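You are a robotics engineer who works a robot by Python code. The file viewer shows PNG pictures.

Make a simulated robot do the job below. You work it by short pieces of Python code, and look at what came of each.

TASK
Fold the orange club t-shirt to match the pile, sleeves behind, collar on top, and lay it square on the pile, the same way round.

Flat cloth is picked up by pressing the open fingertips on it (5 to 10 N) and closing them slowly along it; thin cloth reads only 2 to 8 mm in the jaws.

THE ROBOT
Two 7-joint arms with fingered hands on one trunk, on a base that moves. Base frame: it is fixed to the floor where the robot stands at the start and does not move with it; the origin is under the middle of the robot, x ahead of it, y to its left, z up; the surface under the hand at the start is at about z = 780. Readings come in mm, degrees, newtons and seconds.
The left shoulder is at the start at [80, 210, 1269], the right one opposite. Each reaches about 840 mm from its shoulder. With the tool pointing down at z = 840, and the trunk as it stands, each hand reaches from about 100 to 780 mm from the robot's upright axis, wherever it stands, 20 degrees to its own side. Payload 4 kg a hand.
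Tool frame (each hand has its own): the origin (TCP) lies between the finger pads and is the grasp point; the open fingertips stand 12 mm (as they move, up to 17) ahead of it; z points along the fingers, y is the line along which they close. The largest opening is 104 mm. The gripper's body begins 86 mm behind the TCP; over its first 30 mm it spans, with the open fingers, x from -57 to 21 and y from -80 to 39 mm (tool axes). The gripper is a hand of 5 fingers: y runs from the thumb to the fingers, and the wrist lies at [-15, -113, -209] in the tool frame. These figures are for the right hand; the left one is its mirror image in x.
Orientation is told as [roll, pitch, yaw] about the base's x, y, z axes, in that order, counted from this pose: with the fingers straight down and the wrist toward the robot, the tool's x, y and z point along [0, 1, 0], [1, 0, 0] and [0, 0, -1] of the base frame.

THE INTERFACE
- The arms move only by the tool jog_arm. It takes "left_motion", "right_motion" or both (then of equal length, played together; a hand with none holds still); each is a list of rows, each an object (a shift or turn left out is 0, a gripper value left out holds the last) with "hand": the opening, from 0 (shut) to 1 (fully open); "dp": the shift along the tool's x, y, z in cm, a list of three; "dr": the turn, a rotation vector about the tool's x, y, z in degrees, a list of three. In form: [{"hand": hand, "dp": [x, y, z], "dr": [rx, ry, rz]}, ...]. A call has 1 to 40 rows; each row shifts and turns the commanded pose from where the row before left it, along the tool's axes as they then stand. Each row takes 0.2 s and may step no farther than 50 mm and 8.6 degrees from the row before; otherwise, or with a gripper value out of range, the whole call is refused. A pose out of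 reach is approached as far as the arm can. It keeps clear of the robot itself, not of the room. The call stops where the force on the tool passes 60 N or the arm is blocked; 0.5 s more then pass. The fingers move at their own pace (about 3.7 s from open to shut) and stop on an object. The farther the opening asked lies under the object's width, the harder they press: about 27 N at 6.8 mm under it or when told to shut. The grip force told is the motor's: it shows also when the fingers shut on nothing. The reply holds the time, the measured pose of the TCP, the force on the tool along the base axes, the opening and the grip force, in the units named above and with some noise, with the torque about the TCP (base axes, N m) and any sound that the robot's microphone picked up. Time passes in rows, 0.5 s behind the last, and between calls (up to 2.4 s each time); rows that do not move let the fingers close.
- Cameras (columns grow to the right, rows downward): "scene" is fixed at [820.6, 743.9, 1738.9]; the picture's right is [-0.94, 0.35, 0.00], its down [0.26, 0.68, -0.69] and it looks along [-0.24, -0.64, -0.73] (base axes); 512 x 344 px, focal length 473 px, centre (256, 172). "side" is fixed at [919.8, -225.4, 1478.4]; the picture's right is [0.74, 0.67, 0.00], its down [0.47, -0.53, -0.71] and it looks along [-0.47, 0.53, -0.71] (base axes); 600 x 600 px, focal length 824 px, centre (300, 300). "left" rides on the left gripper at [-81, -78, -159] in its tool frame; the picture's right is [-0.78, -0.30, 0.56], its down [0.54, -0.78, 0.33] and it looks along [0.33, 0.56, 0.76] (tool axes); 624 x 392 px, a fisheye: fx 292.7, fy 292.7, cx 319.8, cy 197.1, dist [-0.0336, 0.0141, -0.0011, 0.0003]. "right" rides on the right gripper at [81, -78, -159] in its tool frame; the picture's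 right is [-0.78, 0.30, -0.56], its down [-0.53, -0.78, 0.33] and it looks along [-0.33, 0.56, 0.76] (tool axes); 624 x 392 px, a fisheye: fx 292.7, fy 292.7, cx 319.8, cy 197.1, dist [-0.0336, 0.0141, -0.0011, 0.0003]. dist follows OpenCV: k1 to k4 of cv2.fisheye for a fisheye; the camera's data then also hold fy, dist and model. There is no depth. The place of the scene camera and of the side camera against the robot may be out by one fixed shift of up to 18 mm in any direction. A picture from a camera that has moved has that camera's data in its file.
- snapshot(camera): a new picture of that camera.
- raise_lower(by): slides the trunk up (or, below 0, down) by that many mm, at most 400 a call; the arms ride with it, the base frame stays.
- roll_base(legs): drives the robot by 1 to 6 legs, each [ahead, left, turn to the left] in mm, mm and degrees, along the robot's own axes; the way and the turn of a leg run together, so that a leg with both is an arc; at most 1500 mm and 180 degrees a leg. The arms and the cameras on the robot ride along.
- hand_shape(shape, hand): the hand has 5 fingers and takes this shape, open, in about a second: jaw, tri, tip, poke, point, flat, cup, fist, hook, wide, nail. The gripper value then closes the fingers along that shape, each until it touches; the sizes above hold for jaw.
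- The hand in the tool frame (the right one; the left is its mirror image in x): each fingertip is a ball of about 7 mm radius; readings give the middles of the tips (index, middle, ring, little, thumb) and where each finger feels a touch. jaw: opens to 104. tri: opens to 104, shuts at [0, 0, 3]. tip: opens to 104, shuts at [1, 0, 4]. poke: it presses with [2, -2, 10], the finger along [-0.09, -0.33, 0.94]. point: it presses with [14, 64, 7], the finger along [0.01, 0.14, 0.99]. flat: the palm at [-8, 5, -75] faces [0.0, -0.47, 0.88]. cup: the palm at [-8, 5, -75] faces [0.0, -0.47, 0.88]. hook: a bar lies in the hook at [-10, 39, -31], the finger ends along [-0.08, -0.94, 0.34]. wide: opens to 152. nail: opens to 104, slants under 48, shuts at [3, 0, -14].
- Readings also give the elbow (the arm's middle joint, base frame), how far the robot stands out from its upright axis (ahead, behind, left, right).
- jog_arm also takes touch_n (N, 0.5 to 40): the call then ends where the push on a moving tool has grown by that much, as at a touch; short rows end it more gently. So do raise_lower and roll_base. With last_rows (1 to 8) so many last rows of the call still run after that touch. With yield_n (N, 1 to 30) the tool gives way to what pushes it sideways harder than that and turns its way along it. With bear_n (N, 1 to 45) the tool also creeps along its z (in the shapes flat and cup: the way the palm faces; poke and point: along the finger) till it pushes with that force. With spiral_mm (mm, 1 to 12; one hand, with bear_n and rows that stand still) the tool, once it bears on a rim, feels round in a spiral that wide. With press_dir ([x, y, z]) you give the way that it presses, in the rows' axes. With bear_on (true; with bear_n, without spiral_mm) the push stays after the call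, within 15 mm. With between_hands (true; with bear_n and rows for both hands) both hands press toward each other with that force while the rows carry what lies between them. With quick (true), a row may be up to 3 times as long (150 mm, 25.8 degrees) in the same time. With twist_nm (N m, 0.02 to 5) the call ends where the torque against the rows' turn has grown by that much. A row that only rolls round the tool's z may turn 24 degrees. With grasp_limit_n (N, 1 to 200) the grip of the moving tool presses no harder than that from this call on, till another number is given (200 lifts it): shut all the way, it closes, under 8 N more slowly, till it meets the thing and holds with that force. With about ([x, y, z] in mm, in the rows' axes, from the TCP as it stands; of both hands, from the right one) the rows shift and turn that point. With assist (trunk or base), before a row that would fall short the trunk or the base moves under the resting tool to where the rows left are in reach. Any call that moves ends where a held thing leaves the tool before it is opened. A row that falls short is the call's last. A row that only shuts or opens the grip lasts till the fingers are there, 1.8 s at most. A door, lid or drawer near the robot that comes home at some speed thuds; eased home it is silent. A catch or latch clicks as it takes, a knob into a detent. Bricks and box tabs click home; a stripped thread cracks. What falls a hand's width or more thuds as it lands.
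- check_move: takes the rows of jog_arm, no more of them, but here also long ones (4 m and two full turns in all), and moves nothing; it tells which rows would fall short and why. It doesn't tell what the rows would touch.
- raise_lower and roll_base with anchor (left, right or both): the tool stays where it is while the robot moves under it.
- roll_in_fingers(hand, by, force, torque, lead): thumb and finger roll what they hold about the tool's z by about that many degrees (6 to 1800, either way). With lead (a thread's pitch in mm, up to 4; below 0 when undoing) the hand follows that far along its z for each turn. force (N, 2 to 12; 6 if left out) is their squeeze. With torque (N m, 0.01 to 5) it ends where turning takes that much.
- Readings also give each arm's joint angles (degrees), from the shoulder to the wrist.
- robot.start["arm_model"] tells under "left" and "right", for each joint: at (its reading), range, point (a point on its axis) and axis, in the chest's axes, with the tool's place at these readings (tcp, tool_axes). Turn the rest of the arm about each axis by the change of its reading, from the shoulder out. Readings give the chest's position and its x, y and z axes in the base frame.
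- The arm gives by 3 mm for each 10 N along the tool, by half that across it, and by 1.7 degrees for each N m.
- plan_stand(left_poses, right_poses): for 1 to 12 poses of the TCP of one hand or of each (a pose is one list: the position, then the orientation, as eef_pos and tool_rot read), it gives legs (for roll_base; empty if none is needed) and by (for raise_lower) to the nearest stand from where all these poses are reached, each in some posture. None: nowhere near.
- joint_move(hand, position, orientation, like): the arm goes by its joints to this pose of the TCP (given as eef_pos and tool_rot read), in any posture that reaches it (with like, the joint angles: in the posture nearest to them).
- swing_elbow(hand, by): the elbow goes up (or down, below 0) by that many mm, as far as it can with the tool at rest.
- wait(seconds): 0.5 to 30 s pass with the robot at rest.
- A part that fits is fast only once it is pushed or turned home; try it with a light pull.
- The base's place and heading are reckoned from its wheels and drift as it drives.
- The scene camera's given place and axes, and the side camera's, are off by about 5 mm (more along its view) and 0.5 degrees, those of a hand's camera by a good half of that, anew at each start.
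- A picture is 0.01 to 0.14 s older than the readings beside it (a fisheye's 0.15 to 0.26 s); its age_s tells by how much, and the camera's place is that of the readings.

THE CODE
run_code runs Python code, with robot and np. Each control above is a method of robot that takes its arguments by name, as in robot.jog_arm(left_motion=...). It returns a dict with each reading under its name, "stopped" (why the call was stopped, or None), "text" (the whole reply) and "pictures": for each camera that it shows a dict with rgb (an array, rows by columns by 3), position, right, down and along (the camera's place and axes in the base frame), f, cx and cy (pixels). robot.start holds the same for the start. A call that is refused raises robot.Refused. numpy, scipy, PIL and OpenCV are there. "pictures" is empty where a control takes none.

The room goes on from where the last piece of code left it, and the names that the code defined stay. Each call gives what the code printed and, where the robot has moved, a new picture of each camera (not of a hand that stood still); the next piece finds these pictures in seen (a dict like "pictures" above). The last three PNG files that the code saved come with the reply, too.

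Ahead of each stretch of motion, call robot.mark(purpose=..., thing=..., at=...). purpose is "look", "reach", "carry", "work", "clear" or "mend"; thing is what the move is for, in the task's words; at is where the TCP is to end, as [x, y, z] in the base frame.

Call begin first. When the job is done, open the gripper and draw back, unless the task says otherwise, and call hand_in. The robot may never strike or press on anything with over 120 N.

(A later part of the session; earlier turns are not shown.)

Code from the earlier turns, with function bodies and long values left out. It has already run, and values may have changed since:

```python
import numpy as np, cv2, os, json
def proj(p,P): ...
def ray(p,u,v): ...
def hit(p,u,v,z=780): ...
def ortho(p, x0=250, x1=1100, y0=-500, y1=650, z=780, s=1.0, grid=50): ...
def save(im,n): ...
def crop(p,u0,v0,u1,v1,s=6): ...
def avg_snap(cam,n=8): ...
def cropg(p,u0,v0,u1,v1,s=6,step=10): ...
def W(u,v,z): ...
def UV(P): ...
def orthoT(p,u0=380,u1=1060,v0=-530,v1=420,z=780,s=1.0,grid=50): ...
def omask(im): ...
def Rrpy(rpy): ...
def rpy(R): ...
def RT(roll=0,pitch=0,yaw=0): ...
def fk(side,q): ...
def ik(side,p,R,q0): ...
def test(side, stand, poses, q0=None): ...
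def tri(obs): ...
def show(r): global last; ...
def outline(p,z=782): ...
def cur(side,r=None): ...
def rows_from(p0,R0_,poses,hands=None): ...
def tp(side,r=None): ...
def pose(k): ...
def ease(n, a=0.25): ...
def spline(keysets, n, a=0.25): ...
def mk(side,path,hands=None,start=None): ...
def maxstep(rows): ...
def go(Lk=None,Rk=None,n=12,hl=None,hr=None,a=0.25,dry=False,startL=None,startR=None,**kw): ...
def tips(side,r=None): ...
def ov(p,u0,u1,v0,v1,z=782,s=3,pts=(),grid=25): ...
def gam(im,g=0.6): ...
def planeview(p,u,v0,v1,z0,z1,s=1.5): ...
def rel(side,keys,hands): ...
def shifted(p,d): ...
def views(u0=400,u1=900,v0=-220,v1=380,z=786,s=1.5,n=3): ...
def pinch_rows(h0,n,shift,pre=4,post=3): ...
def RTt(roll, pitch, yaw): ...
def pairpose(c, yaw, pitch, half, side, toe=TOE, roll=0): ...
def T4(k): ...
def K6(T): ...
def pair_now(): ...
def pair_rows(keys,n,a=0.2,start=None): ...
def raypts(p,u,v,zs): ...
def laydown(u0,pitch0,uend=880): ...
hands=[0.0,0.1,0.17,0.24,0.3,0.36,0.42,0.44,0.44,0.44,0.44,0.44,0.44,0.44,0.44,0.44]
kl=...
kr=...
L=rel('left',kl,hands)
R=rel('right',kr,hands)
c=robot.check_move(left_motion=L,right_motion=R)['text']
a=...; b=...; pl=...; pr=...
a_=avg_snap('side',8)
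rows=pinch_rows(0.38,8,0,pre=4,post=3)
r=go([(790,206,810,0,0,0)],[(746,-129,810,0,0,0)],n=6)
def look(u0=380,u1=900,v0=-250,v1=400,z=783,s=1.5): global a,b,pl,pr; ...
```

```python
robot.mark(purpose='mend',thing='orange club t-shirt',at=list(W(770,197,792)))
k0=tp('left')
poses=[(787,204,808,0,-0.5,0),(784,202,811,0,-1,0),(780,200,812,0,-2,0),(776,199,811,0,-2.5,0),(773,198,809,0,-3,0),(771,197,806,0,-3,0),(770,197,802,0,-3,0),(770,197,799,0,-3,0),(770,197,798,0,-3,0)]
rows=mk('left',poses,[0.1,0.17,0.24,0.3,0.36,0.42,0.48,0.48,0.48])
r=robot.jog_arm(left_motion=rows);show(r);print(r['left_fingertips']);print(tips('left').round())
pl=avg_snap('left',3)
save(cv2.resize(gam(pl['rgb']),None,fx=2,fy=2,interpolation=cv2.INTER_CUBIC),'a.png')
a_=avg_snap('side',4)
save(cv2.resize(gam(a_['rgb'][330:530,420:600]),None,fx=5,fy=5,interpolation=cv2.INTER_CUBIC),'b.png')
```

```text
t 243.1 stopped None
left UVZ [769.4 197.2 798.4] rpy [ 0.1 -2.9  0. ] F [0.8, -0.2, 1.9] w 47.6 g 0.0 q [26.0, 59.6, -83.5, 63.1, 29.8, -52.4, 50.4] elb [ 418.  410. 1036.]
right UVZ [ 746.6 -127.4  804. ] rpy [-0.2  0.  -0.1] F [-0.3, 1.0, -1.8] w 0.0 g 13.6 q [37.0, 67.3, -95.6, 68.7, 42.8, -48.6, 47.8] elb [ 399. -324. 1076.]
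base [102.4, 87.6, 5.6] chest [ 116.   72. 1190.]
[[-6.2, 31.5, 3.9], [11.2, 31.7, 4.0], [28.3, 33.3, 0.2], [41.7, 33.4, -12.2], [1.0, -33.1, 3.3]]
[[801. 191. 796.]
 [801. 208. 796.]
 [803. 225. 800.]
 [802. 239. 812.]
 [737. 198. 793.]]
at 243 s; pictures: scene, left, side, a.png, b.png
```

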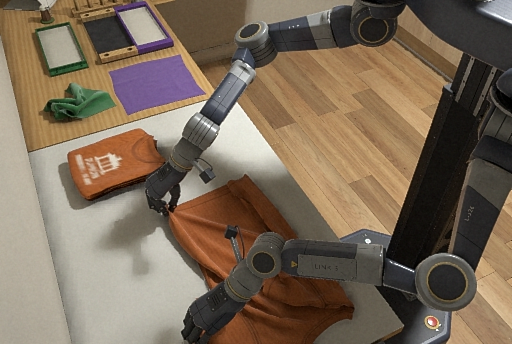

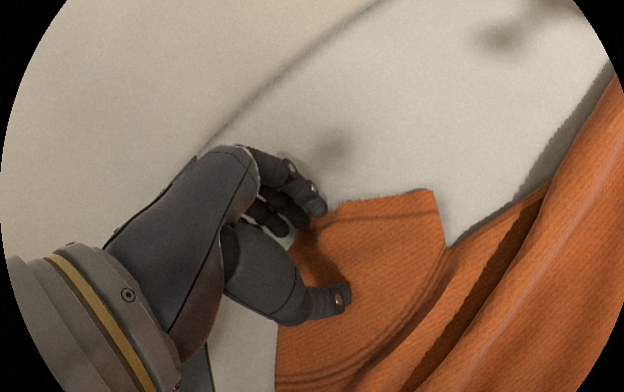

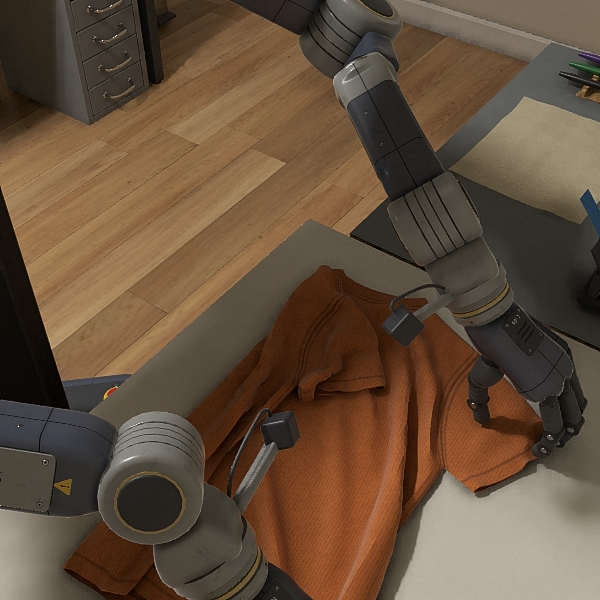

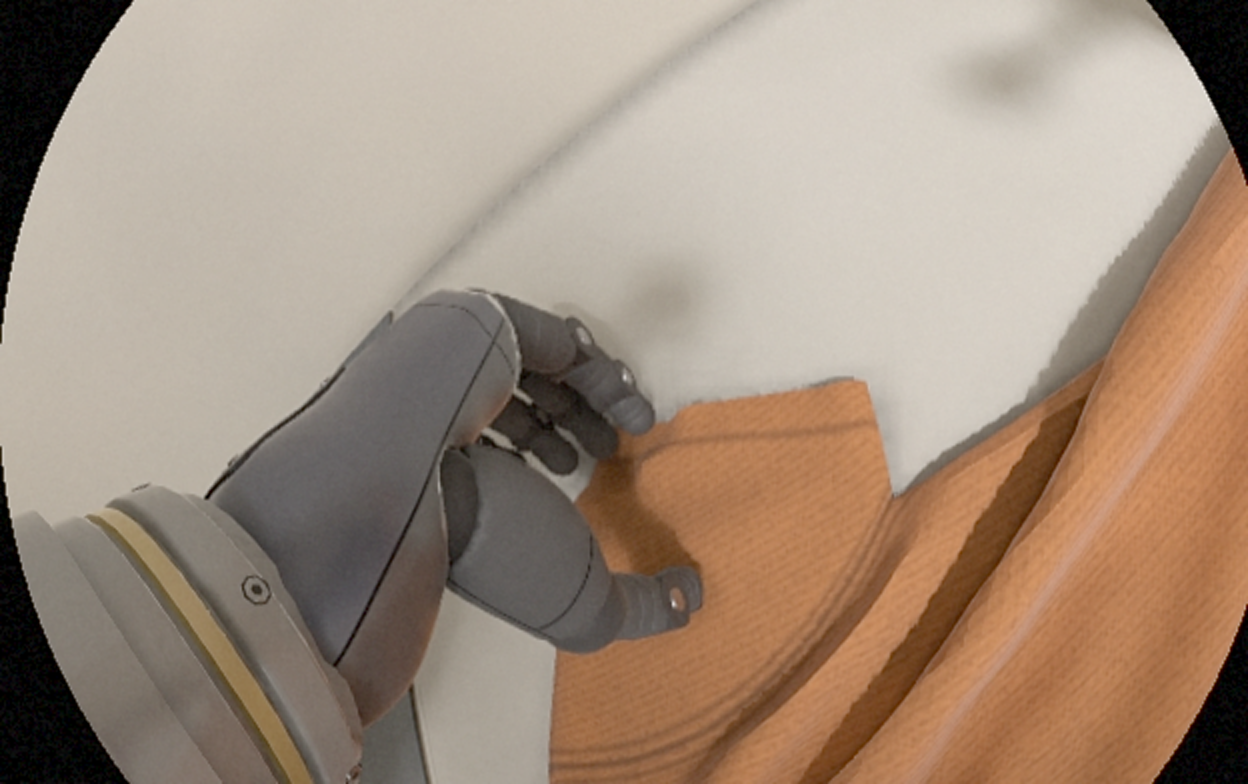

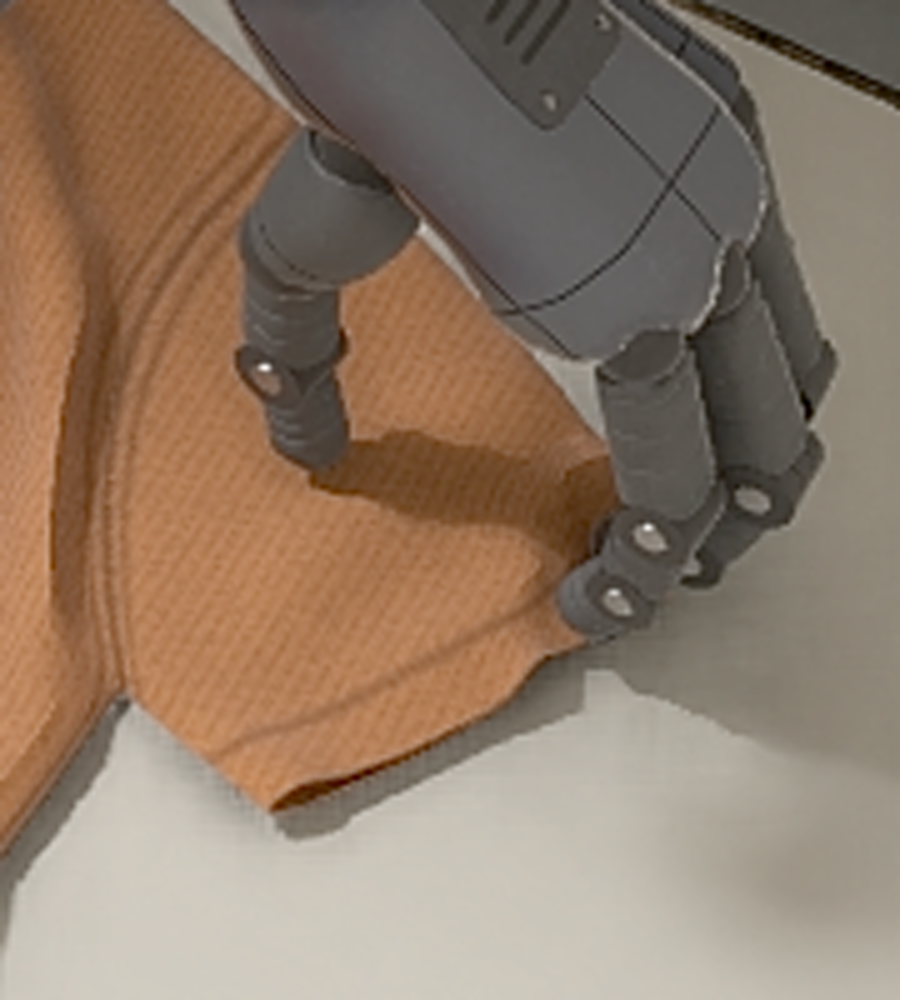

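```python
rows=pinch_rows(0.48,10,0,pre=3,post=3)
r=robot.jog_arm(left_motion=rows,bear_n=7);show(r)
print(r['left_fingertips'])
robot.mark(purpose='work',thing='orange club t-shirt',at=list(W(772,200,815)))
r=go([(770,200,814,0,-3,0)],None,n=4)
print(r['left_fingertips'],r['right_fingertips'])
look()
```

```text
t 249.4 stopped None
left UVZ [770.9 197.4 791.7] rpy [ 0.1 -3.2  0. ] F [0.3, -0.1, 7.7] w 4.4 g 13.4 q [25.5, 58.8, -83.3, 61.8, 29.0, -51.2, 50.3] elb [ 417.  407. 1033.]
right UVZ [ 746.1 -127.5  804.4] rpy [-0.2 -0.1 -0.1] F [0.4, 0.2, -1.3] w 0.0 g 14.0 q [36.9, 67.3, -95.6, 68.6, 42.9, -48.6, 47.8] elb [ 399. -324. 1076.]
base [102.4, 87.6, 5.6] chest [ 115.   71. 1190.]
[[-6.1, 9.2, 3.0], [10.6, 7.9, 3.0], [28.5, 6.0, 0.5], [42.2, 8.0, -11.4], [0.9, 3.2, -0.5]]
left max step (np.float64(6.8), np.float64(0.1))
every row is in reach
t 250.7 stopped None
left UVZ [769.8 199.6 810.5] rpy [-0.3 -2.8  0. ] F [1.7, -1.6, 0.4] w 3.2 g 13.7 q [26.9, 60.0, -82.2, 64.7, 30.7, -53.9, 49.1] elb [ 417.  413. 1038.]
right UVZ [ 746.6 -127.4  804.1] rpy [-0.2  0.  -0.1] F [0.1, 0.4, -1.9] w 0.0 g 14.0 q [37.0, 67.3, -95.6, 68.7, 42.8, -48.6, 47.8] elb [ 399. -324. 1076.]
base [102.4, 87.6, 5.6] chest [ 116.   72. 1190.]
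[[-5.9, 9.5, 4.0], [10.7, 6.2, 1.5], [27.9, 5.0, -0.3], [41.4, 7.1, -12.1], [0.9, 3.2, -0.5]] [[4.0, 3.8, 5.0], [-11.7, 3.5, 5.0], [-28.5, 0.9, 0.8], [-42.4, 2.3, -11.8], [-0.6, -8.5, 2.9]]
at 251 s; pictures: scene, left, side, a.png, b.png, c.png
```

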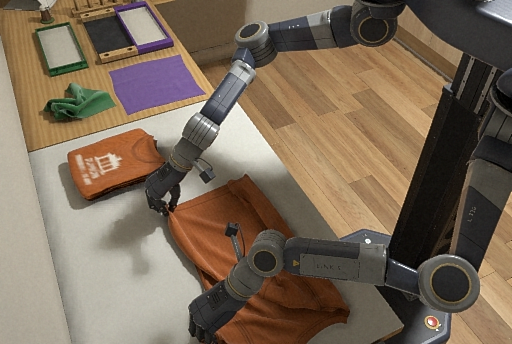

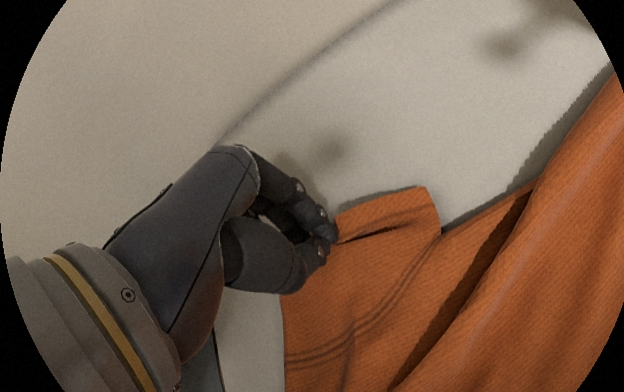

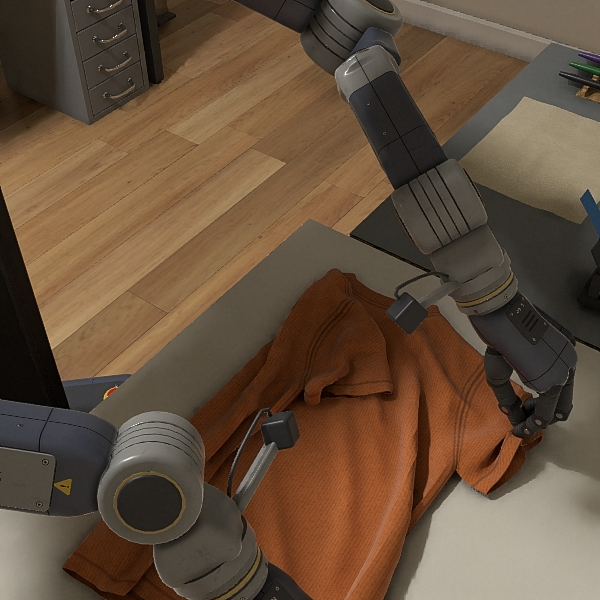

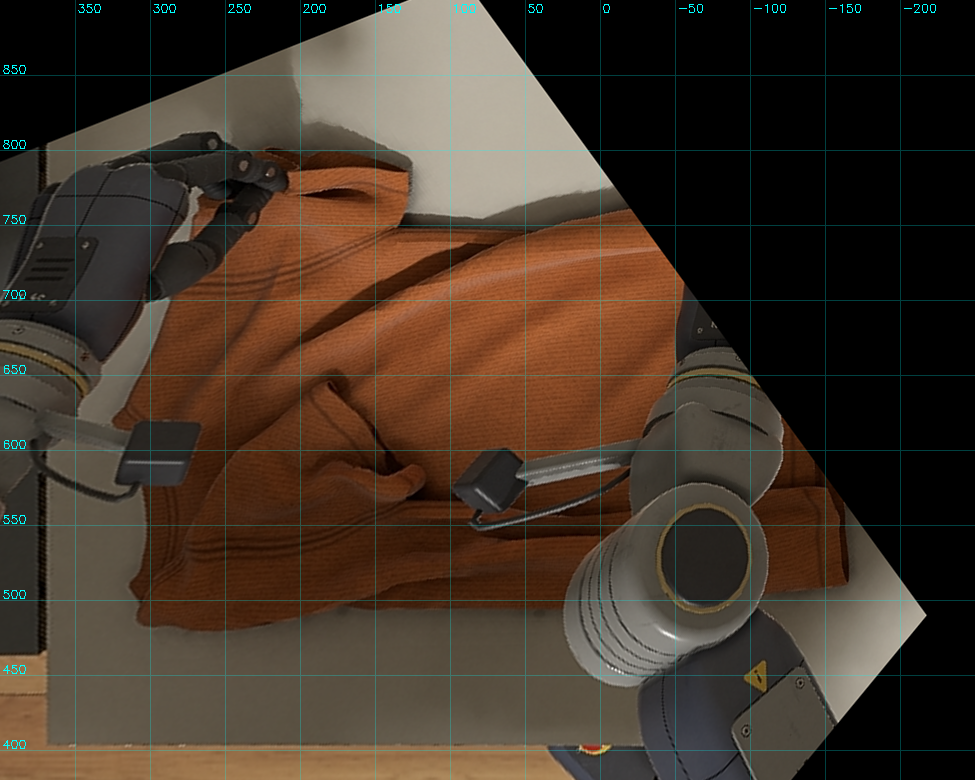

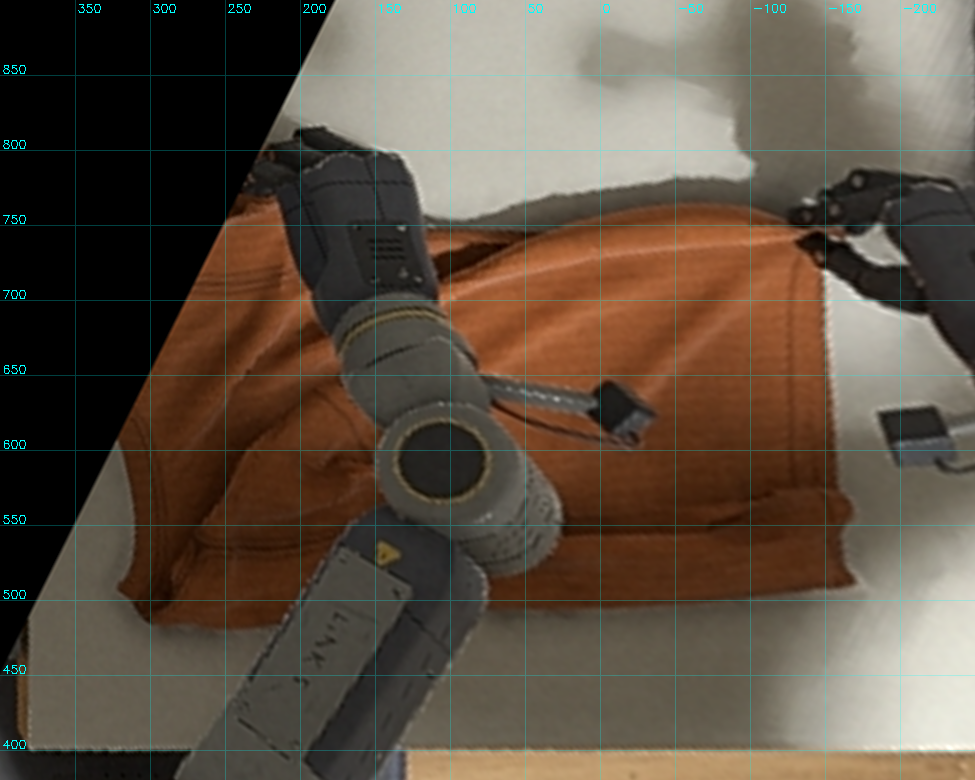

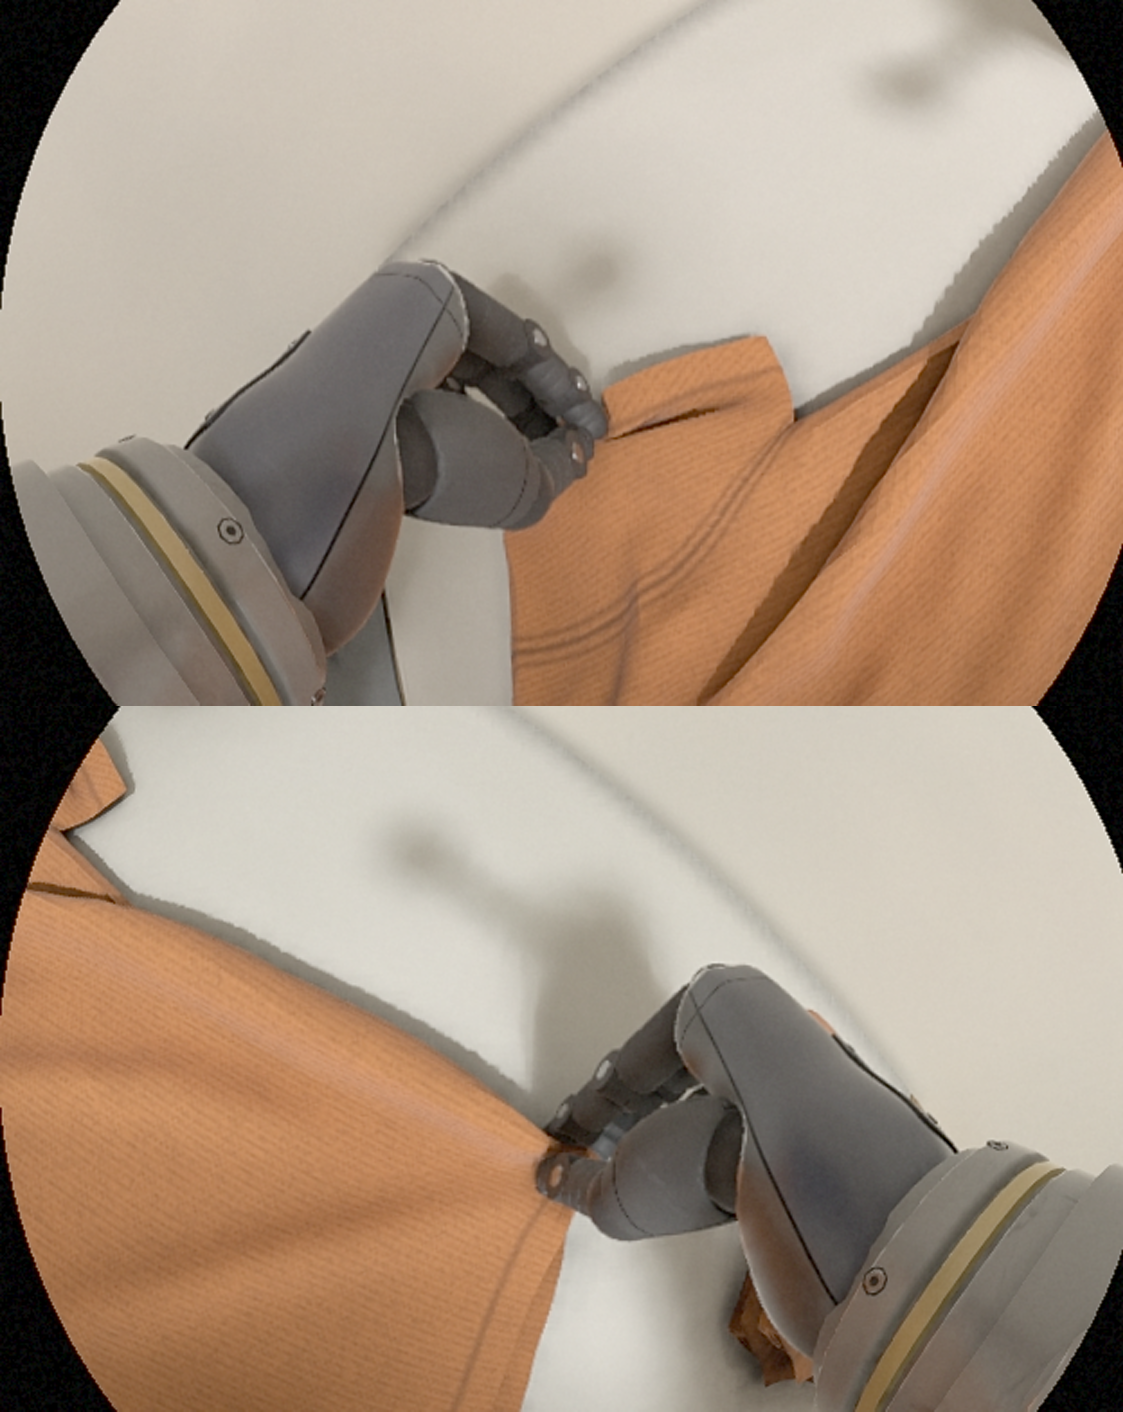

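```python
robot.mark(purpose='work',thing='orange club t-shirt',at=list(W(590,208,814)))
r=go([(768,208,842,0,-4,0),(730,212,874,0,-8,0),(676,212,886,0,-14,0)],[(742,-127,818,0,-3,0),(724,-127,833,0,-8,0),(701,-127,840,0,-14,0)],n=12)
print(r['left_fingertips'],r['right_fingertips'])
look()
```

```text
left max step (np.float64(15.9), np.float64(1.5))
right max step (np.float64(7.0), np.float64(1.5))
every row is in reach
t 253.6 stopped None
left UVZ [675.4 211.7 886.5] rpy [ -0.1 -13.8   0.2] F [1.1, -1.5, 1.5] w 3.2 g 14.3 q [47.4, 55.0, -90.5, 101.9, 12.9, -67.0, 60.1] elb [ 348.  474. 1019.]
right UVZ [ 700.6 -126.7  839.6] rpy [ -0.1 -13.8  -0.1] F [0.6, -1.4, -1.3] w 0.0 g 13.5 q [52.1, 60.8, -99.9, 91.9, 15.7, -50.5, 63.4] elb [ 335. -360. 1048.]
base [102.4, 87.6, 5.6] chest [ 116.   72. 1191.]
[[-5.9, 9.5, 4.0], [10.7, 6.2, 1.5], [27.9, 5.0, -0.3], [41.4, 7.1, -12.1], [0.9, 3.2, -0.5]] [[10.2, 5.1, 5.0], [-12.1, 0.5, 4.2], [-28.5, 0.9, 0.8], [-42.4, 2.3, -11.8], [1.9, -7.7, 4.2]]
at 254 s; pictures: scene, right, left, side, a.png, b.png, c.png
```

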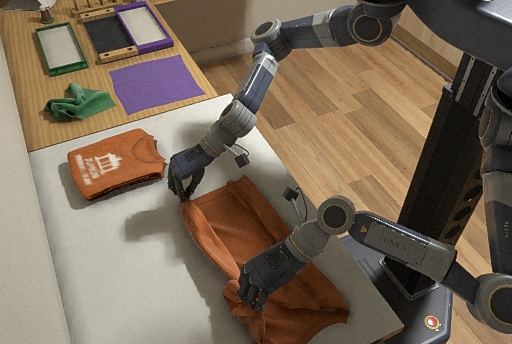

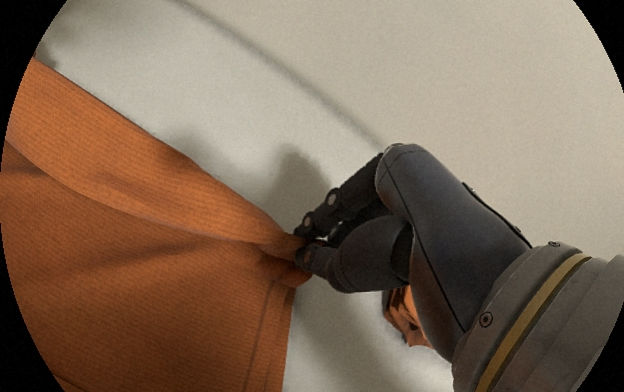

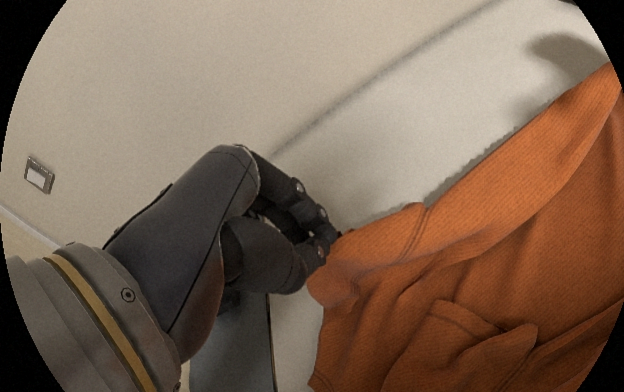

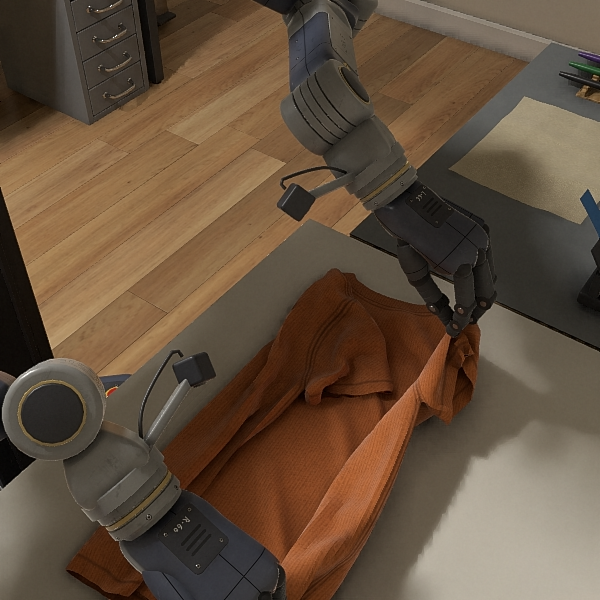

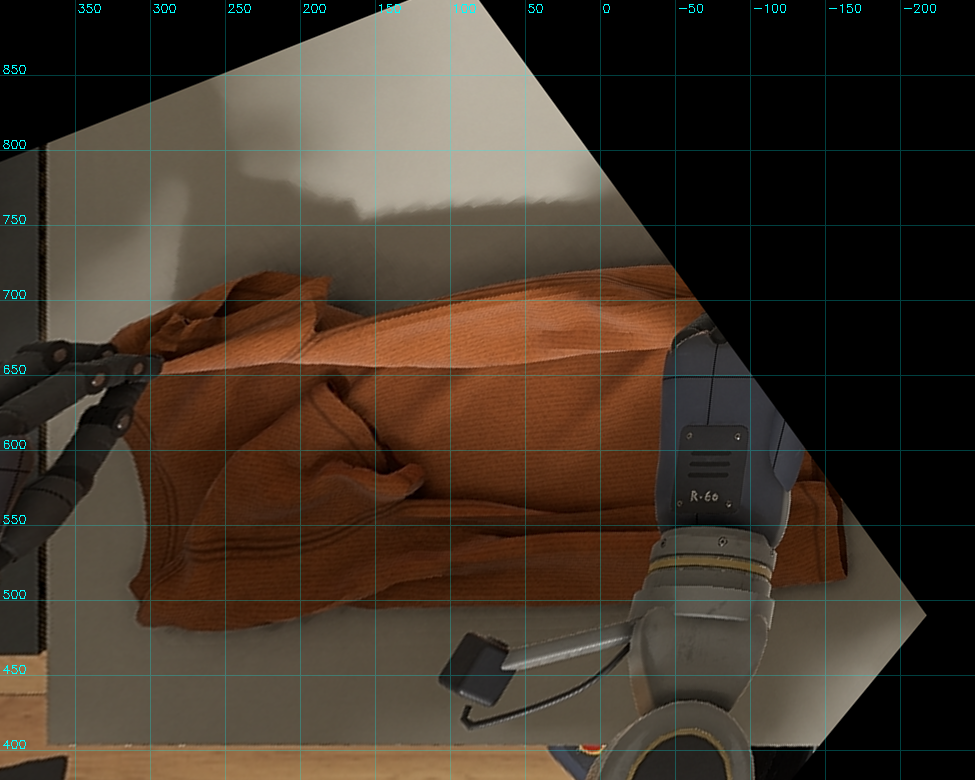

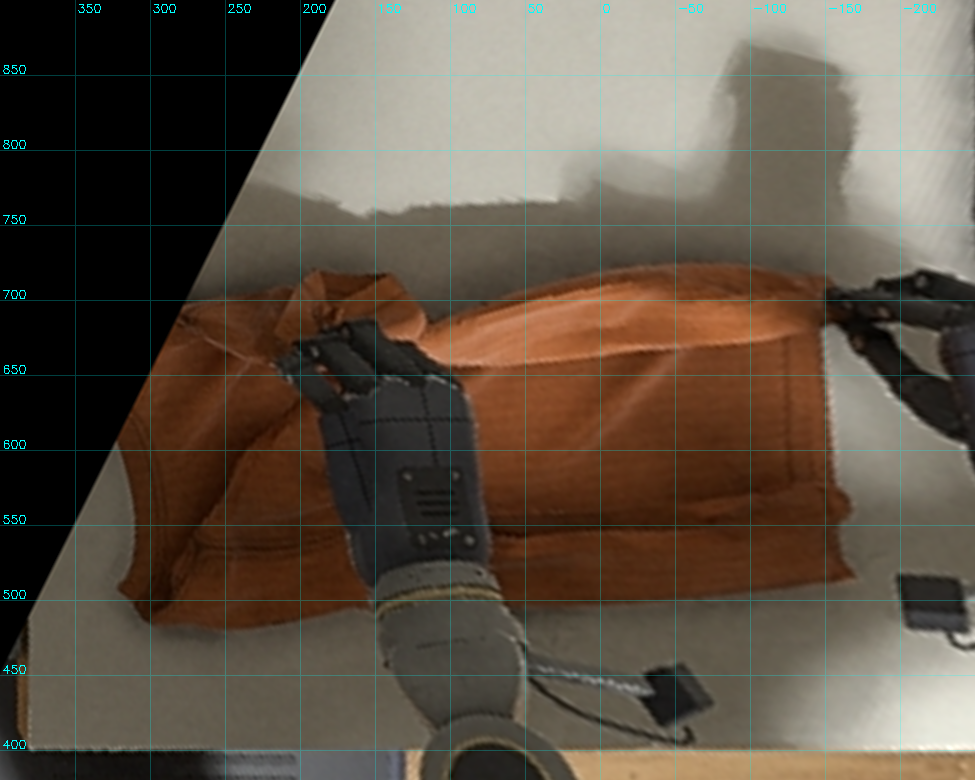

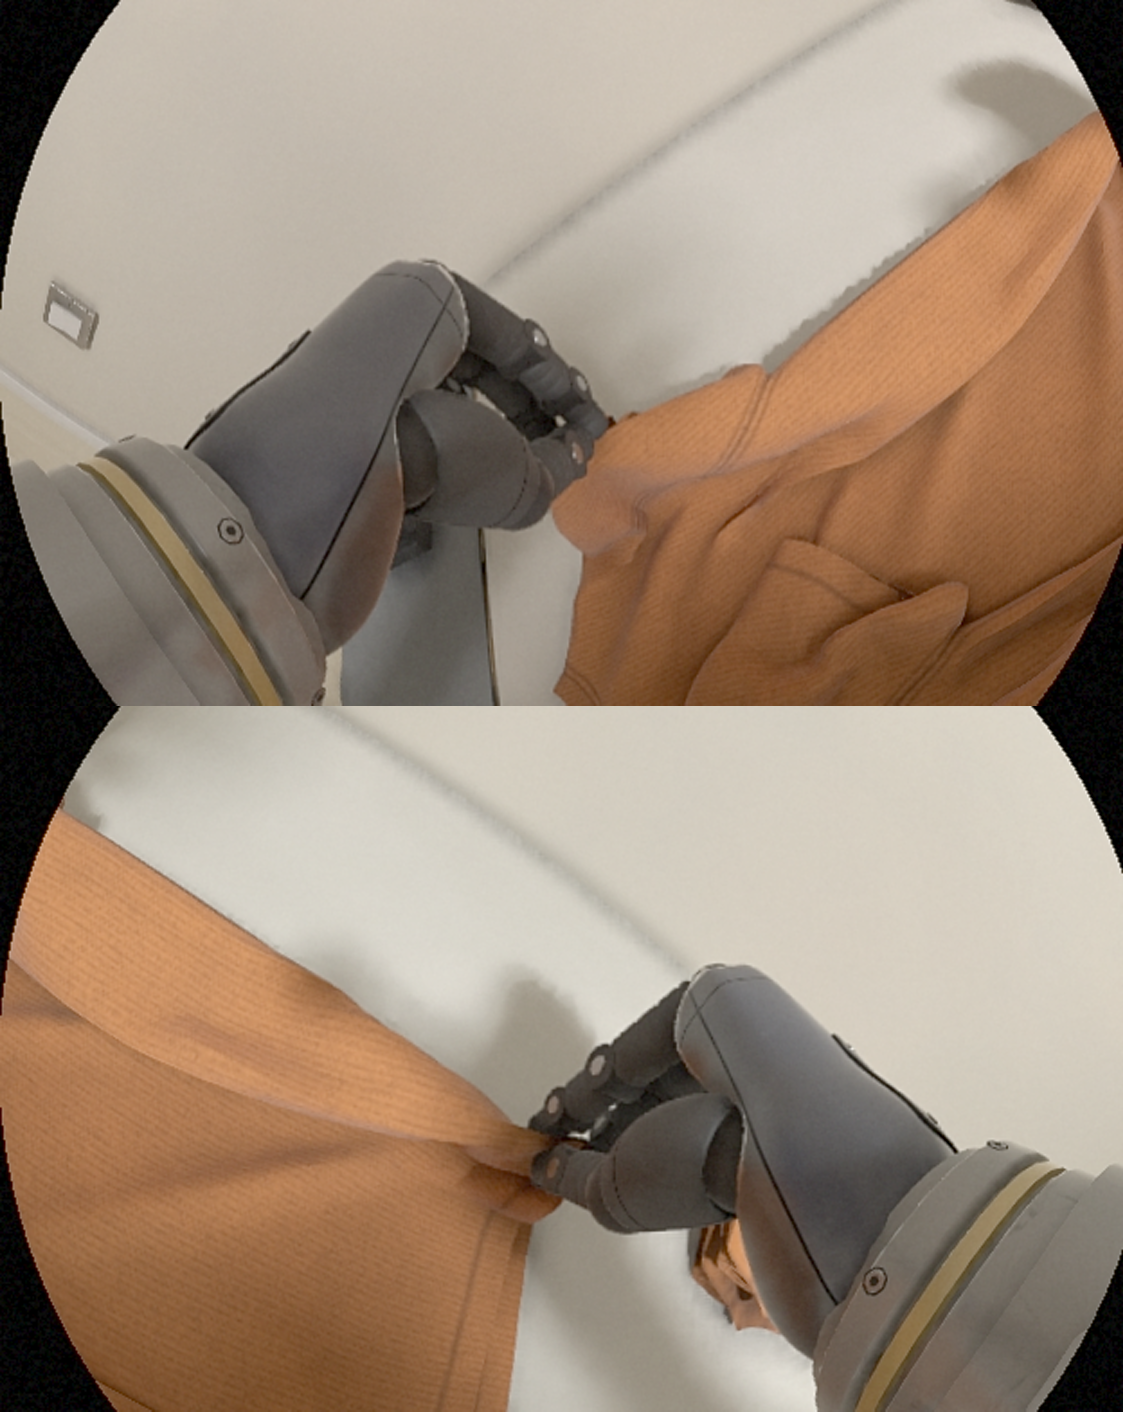

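```python
r=go([(630,211,872,0,-20,0),(590,209,832,0,-26,0)],[(680,-127,835,0,-20,0),(660,-127,820,0,-26,0)],n=9)
print(r['left_fingertips'],r['right_fingertips'])
look()
```

```text
left max step (np.float64(14.6), np.float64(1.8))
right max step (np.float64(6.4), np.float64(1.8))
every row is in reach
t 255.7 stopped None
left UVZ [590.1 209.6 831.8] rpy [  0.5 -26.2  -0.5] F [-0.6, -2.1, 1.5] w 3.2 g 14.3 q [73.0, 41.2, -123.9, 112.0, -27.5, -59.2, 76.6] elb [240. 483. 971.]
right UVZ [ 660.3 -126.8  820.6] rpy [ -0.1 -26.2   0. ] F [1.1, -1.0, -1.3] w 0.0 g 14.0 q [69.1, 45.2, -110.3, 99.3, -16.7, -43.9, 71.6] elb [ 248. -349.  983.]
base [102.4, 87.6, 5.6] chest [ 114.   72. 1190.]
[[-5.9, 9.5, 4.0], [10.7, 6.2, 1.5], [27.9, 5.0, -0.3], [41.4, 7.1, -12.1], [0.9, 3.2, -0.5]] [[10.2, 5.1, 5.0], [-12.1, 0.5, 4.2], [-28.5, 0.9, 0.8], [-42.4, 2.3, -11.8], [1.9, -7.7, 4.2]]
at 256 s; pictures: scene, right, left, side, a.png, b.png, c.png
```

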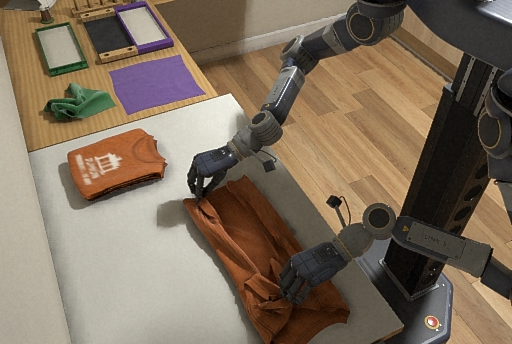

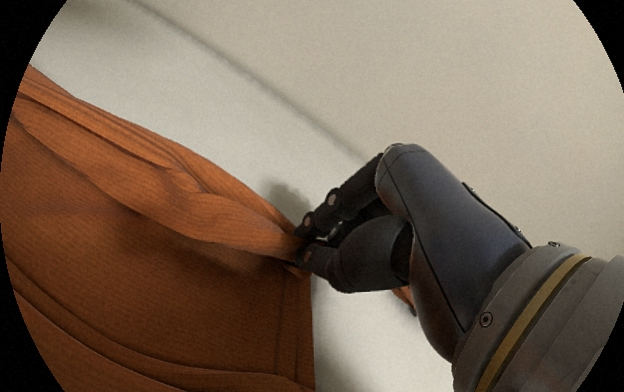

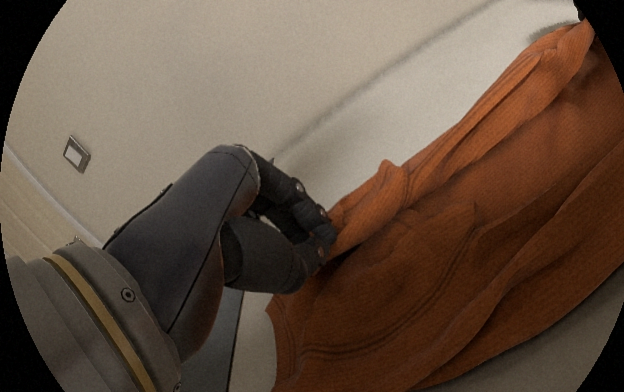

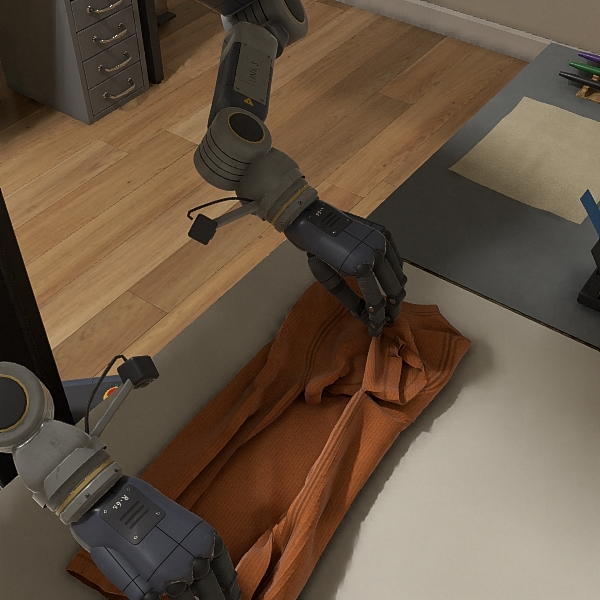

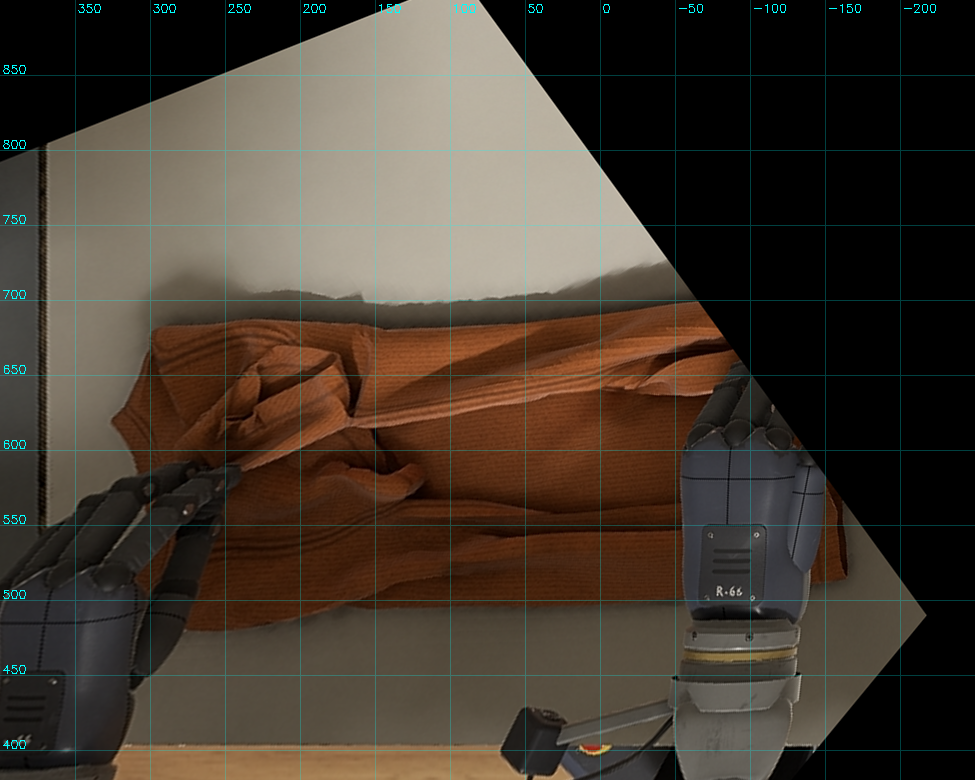

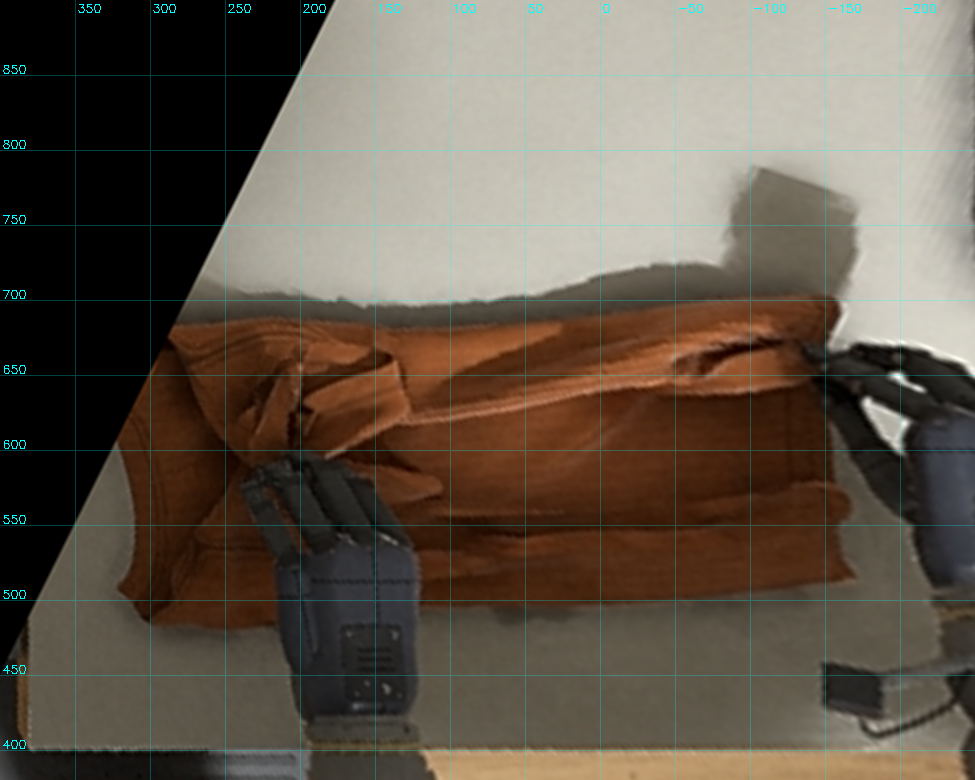

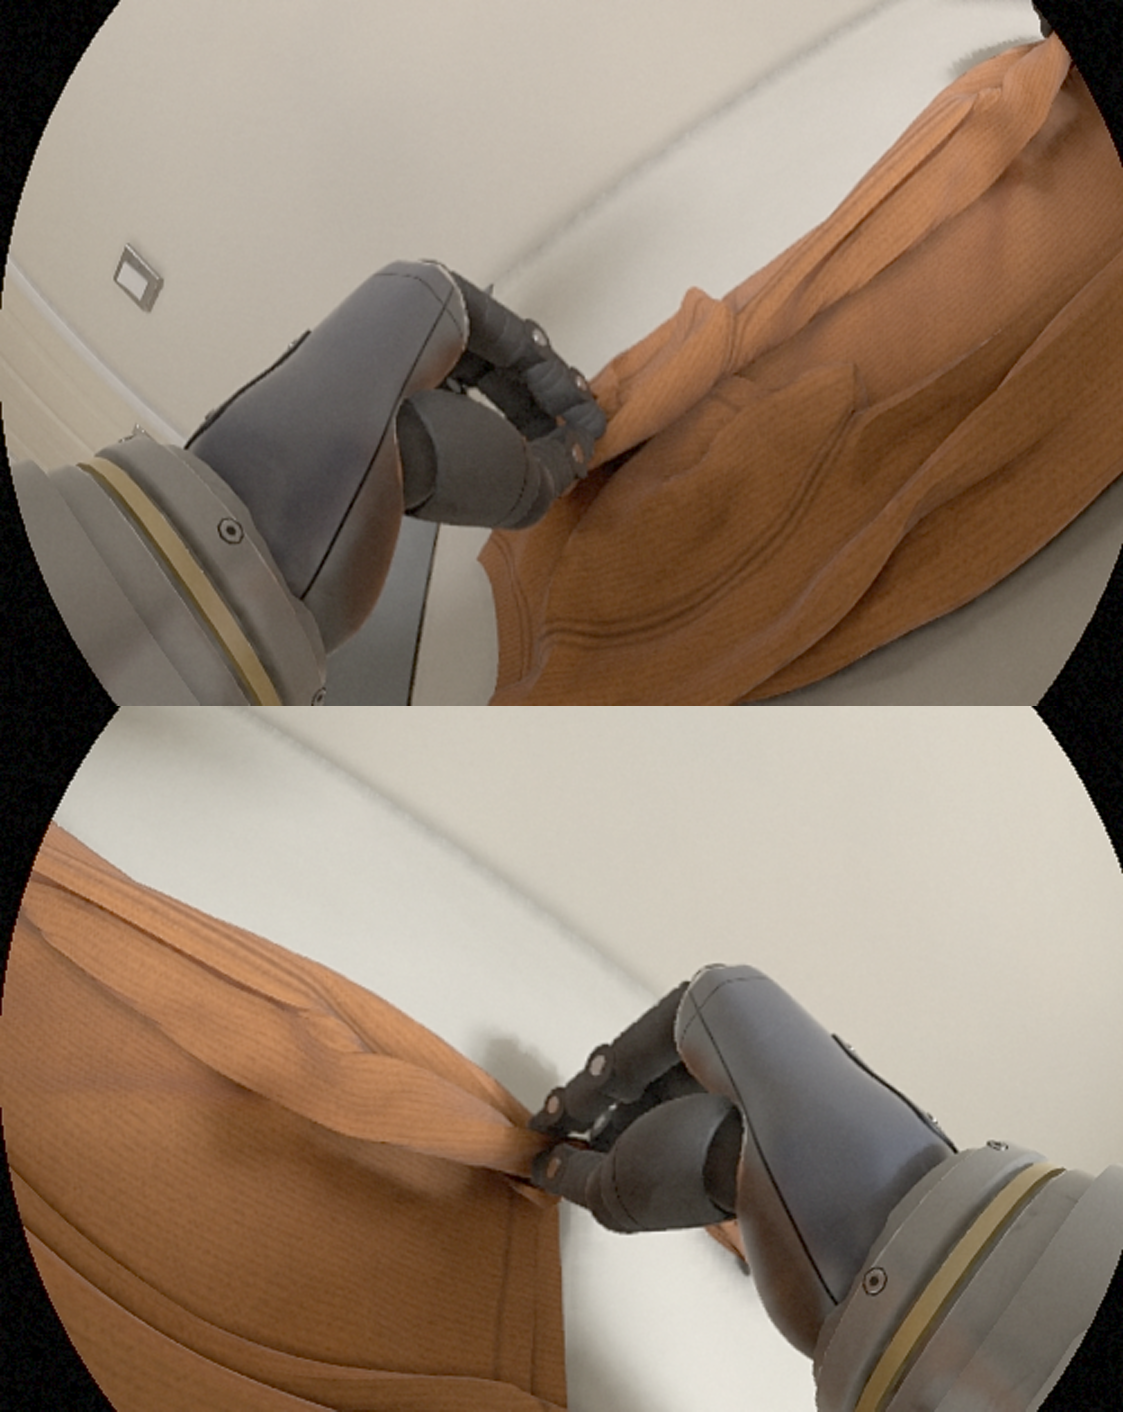

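```python
r=go([(570,209,815,0,-28,0)],[(651,-127,808,0,-28,0)],n=5)
robot.mark(purpose='clear',thing='orange club t-shirt',at=list(W(500,215,875)))
hands=[0.1,0.17,0.24,0.3,0.36,0.42,0.42,0.42,0.42,0.42,0.42,0.42,0.42]
kl=[(-2,0,1,0,0,0),(-5,0,2,0,0,0),(-9,0,3,0,1,0),(-14,0,4,0,3,0),(-20,0,4,0,5,0),(-28,0,4,0,8,0),(-38,0,4,0,11,0),(-50,0,5,0,14,0),(-60,0,10,0,17,0),(-66,0,22,0,20,0),(-68,2,38,0,23,0),(-68,4,52,0,25,0),(-68,5,58,0,26,0)]
kr=[(-2,0,1,0,0,0),(-5,0,2,0,0,0),(-9,0,2,0,1,0),(-14,0,2,0,3,0),(-20,0,1,0,5,0),(-28,0,0,0,8,0),(-38,0,-1,0,11,0),(-50,0,-1,0,14,0),(-62,0,2,0,17,0),(-70,-1,14,0,20,0),(-74,-5,32,0,23,0),(-74,-10,50,0,25,0),(-74,-14,58,0,26,0)]
L=rel('left',kl,hands);R=rel('right',kr,hands)
c=robot.check_move(left_motion=L,right_motion=R)['text'];print(c.split('\n')[0])
if 'every row' in c:
    r=robot.jog_arm(left_motion=L,right_motion=R);show(r)
    look(420,760,-220,380,788,1.8)
```

```text
left max step (np.float64(6.4), np.float64(0.5))
right max step (np.float64(3.8), np.float64(0.4))
every row is in reach
t 257.2 stopped None
left UVZ [570.4 209.2 815.1] rpy [  0.  -28.1   0. ] F [-0.5, -2.0, 2.4] w 3.2 g 13.9 q [78.4, 40.7, -133.2, 111.3, -37.2, -58.3, 84.2] elb [223. 486. 972.]
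right UVZ [ 650.7 -126.8  807.7] rpy [  0.3 -28.1  -0.1] F [0.3, -0.6, -0.2] w 0.0 g 14.3 q [73.6, 42.3, -114.5, 98.5, -24.5, -40.8, 75.5] elb [ 230. -343.  974.]
base [102.4, 87.6, 5.6] chest [ 114.   72. 1190.]
every row is in reach
t 260.2 stopped None
left UVZ [501.7 213.7 872.8] rpy [-0.2 -2.2  0.3] F [0.7, -1.5, -1.5] w 41.4 g 0.0 q [68.4, 44.2, -108.4, 129.1, 9.5, -86.1, 58.4] elb [257. 486. 980.]
right UVZ [ 576.8 -141.7  865.7] rpy [ 0.3 -1.9  0. ] F [1.0, 0.0, -0.4] w 44.4 g 0.1 q [67.0, 65.6, -104.0, 114.7, 29.8, -65.0, 58.5] elb [ 277. -401. 1071.]
base [102.4, 87.6, 5.6] chest [ 114.   71. 1190.]
at 260 s; pictures: scene, right, left, side, a.png, b.png, c.png
```

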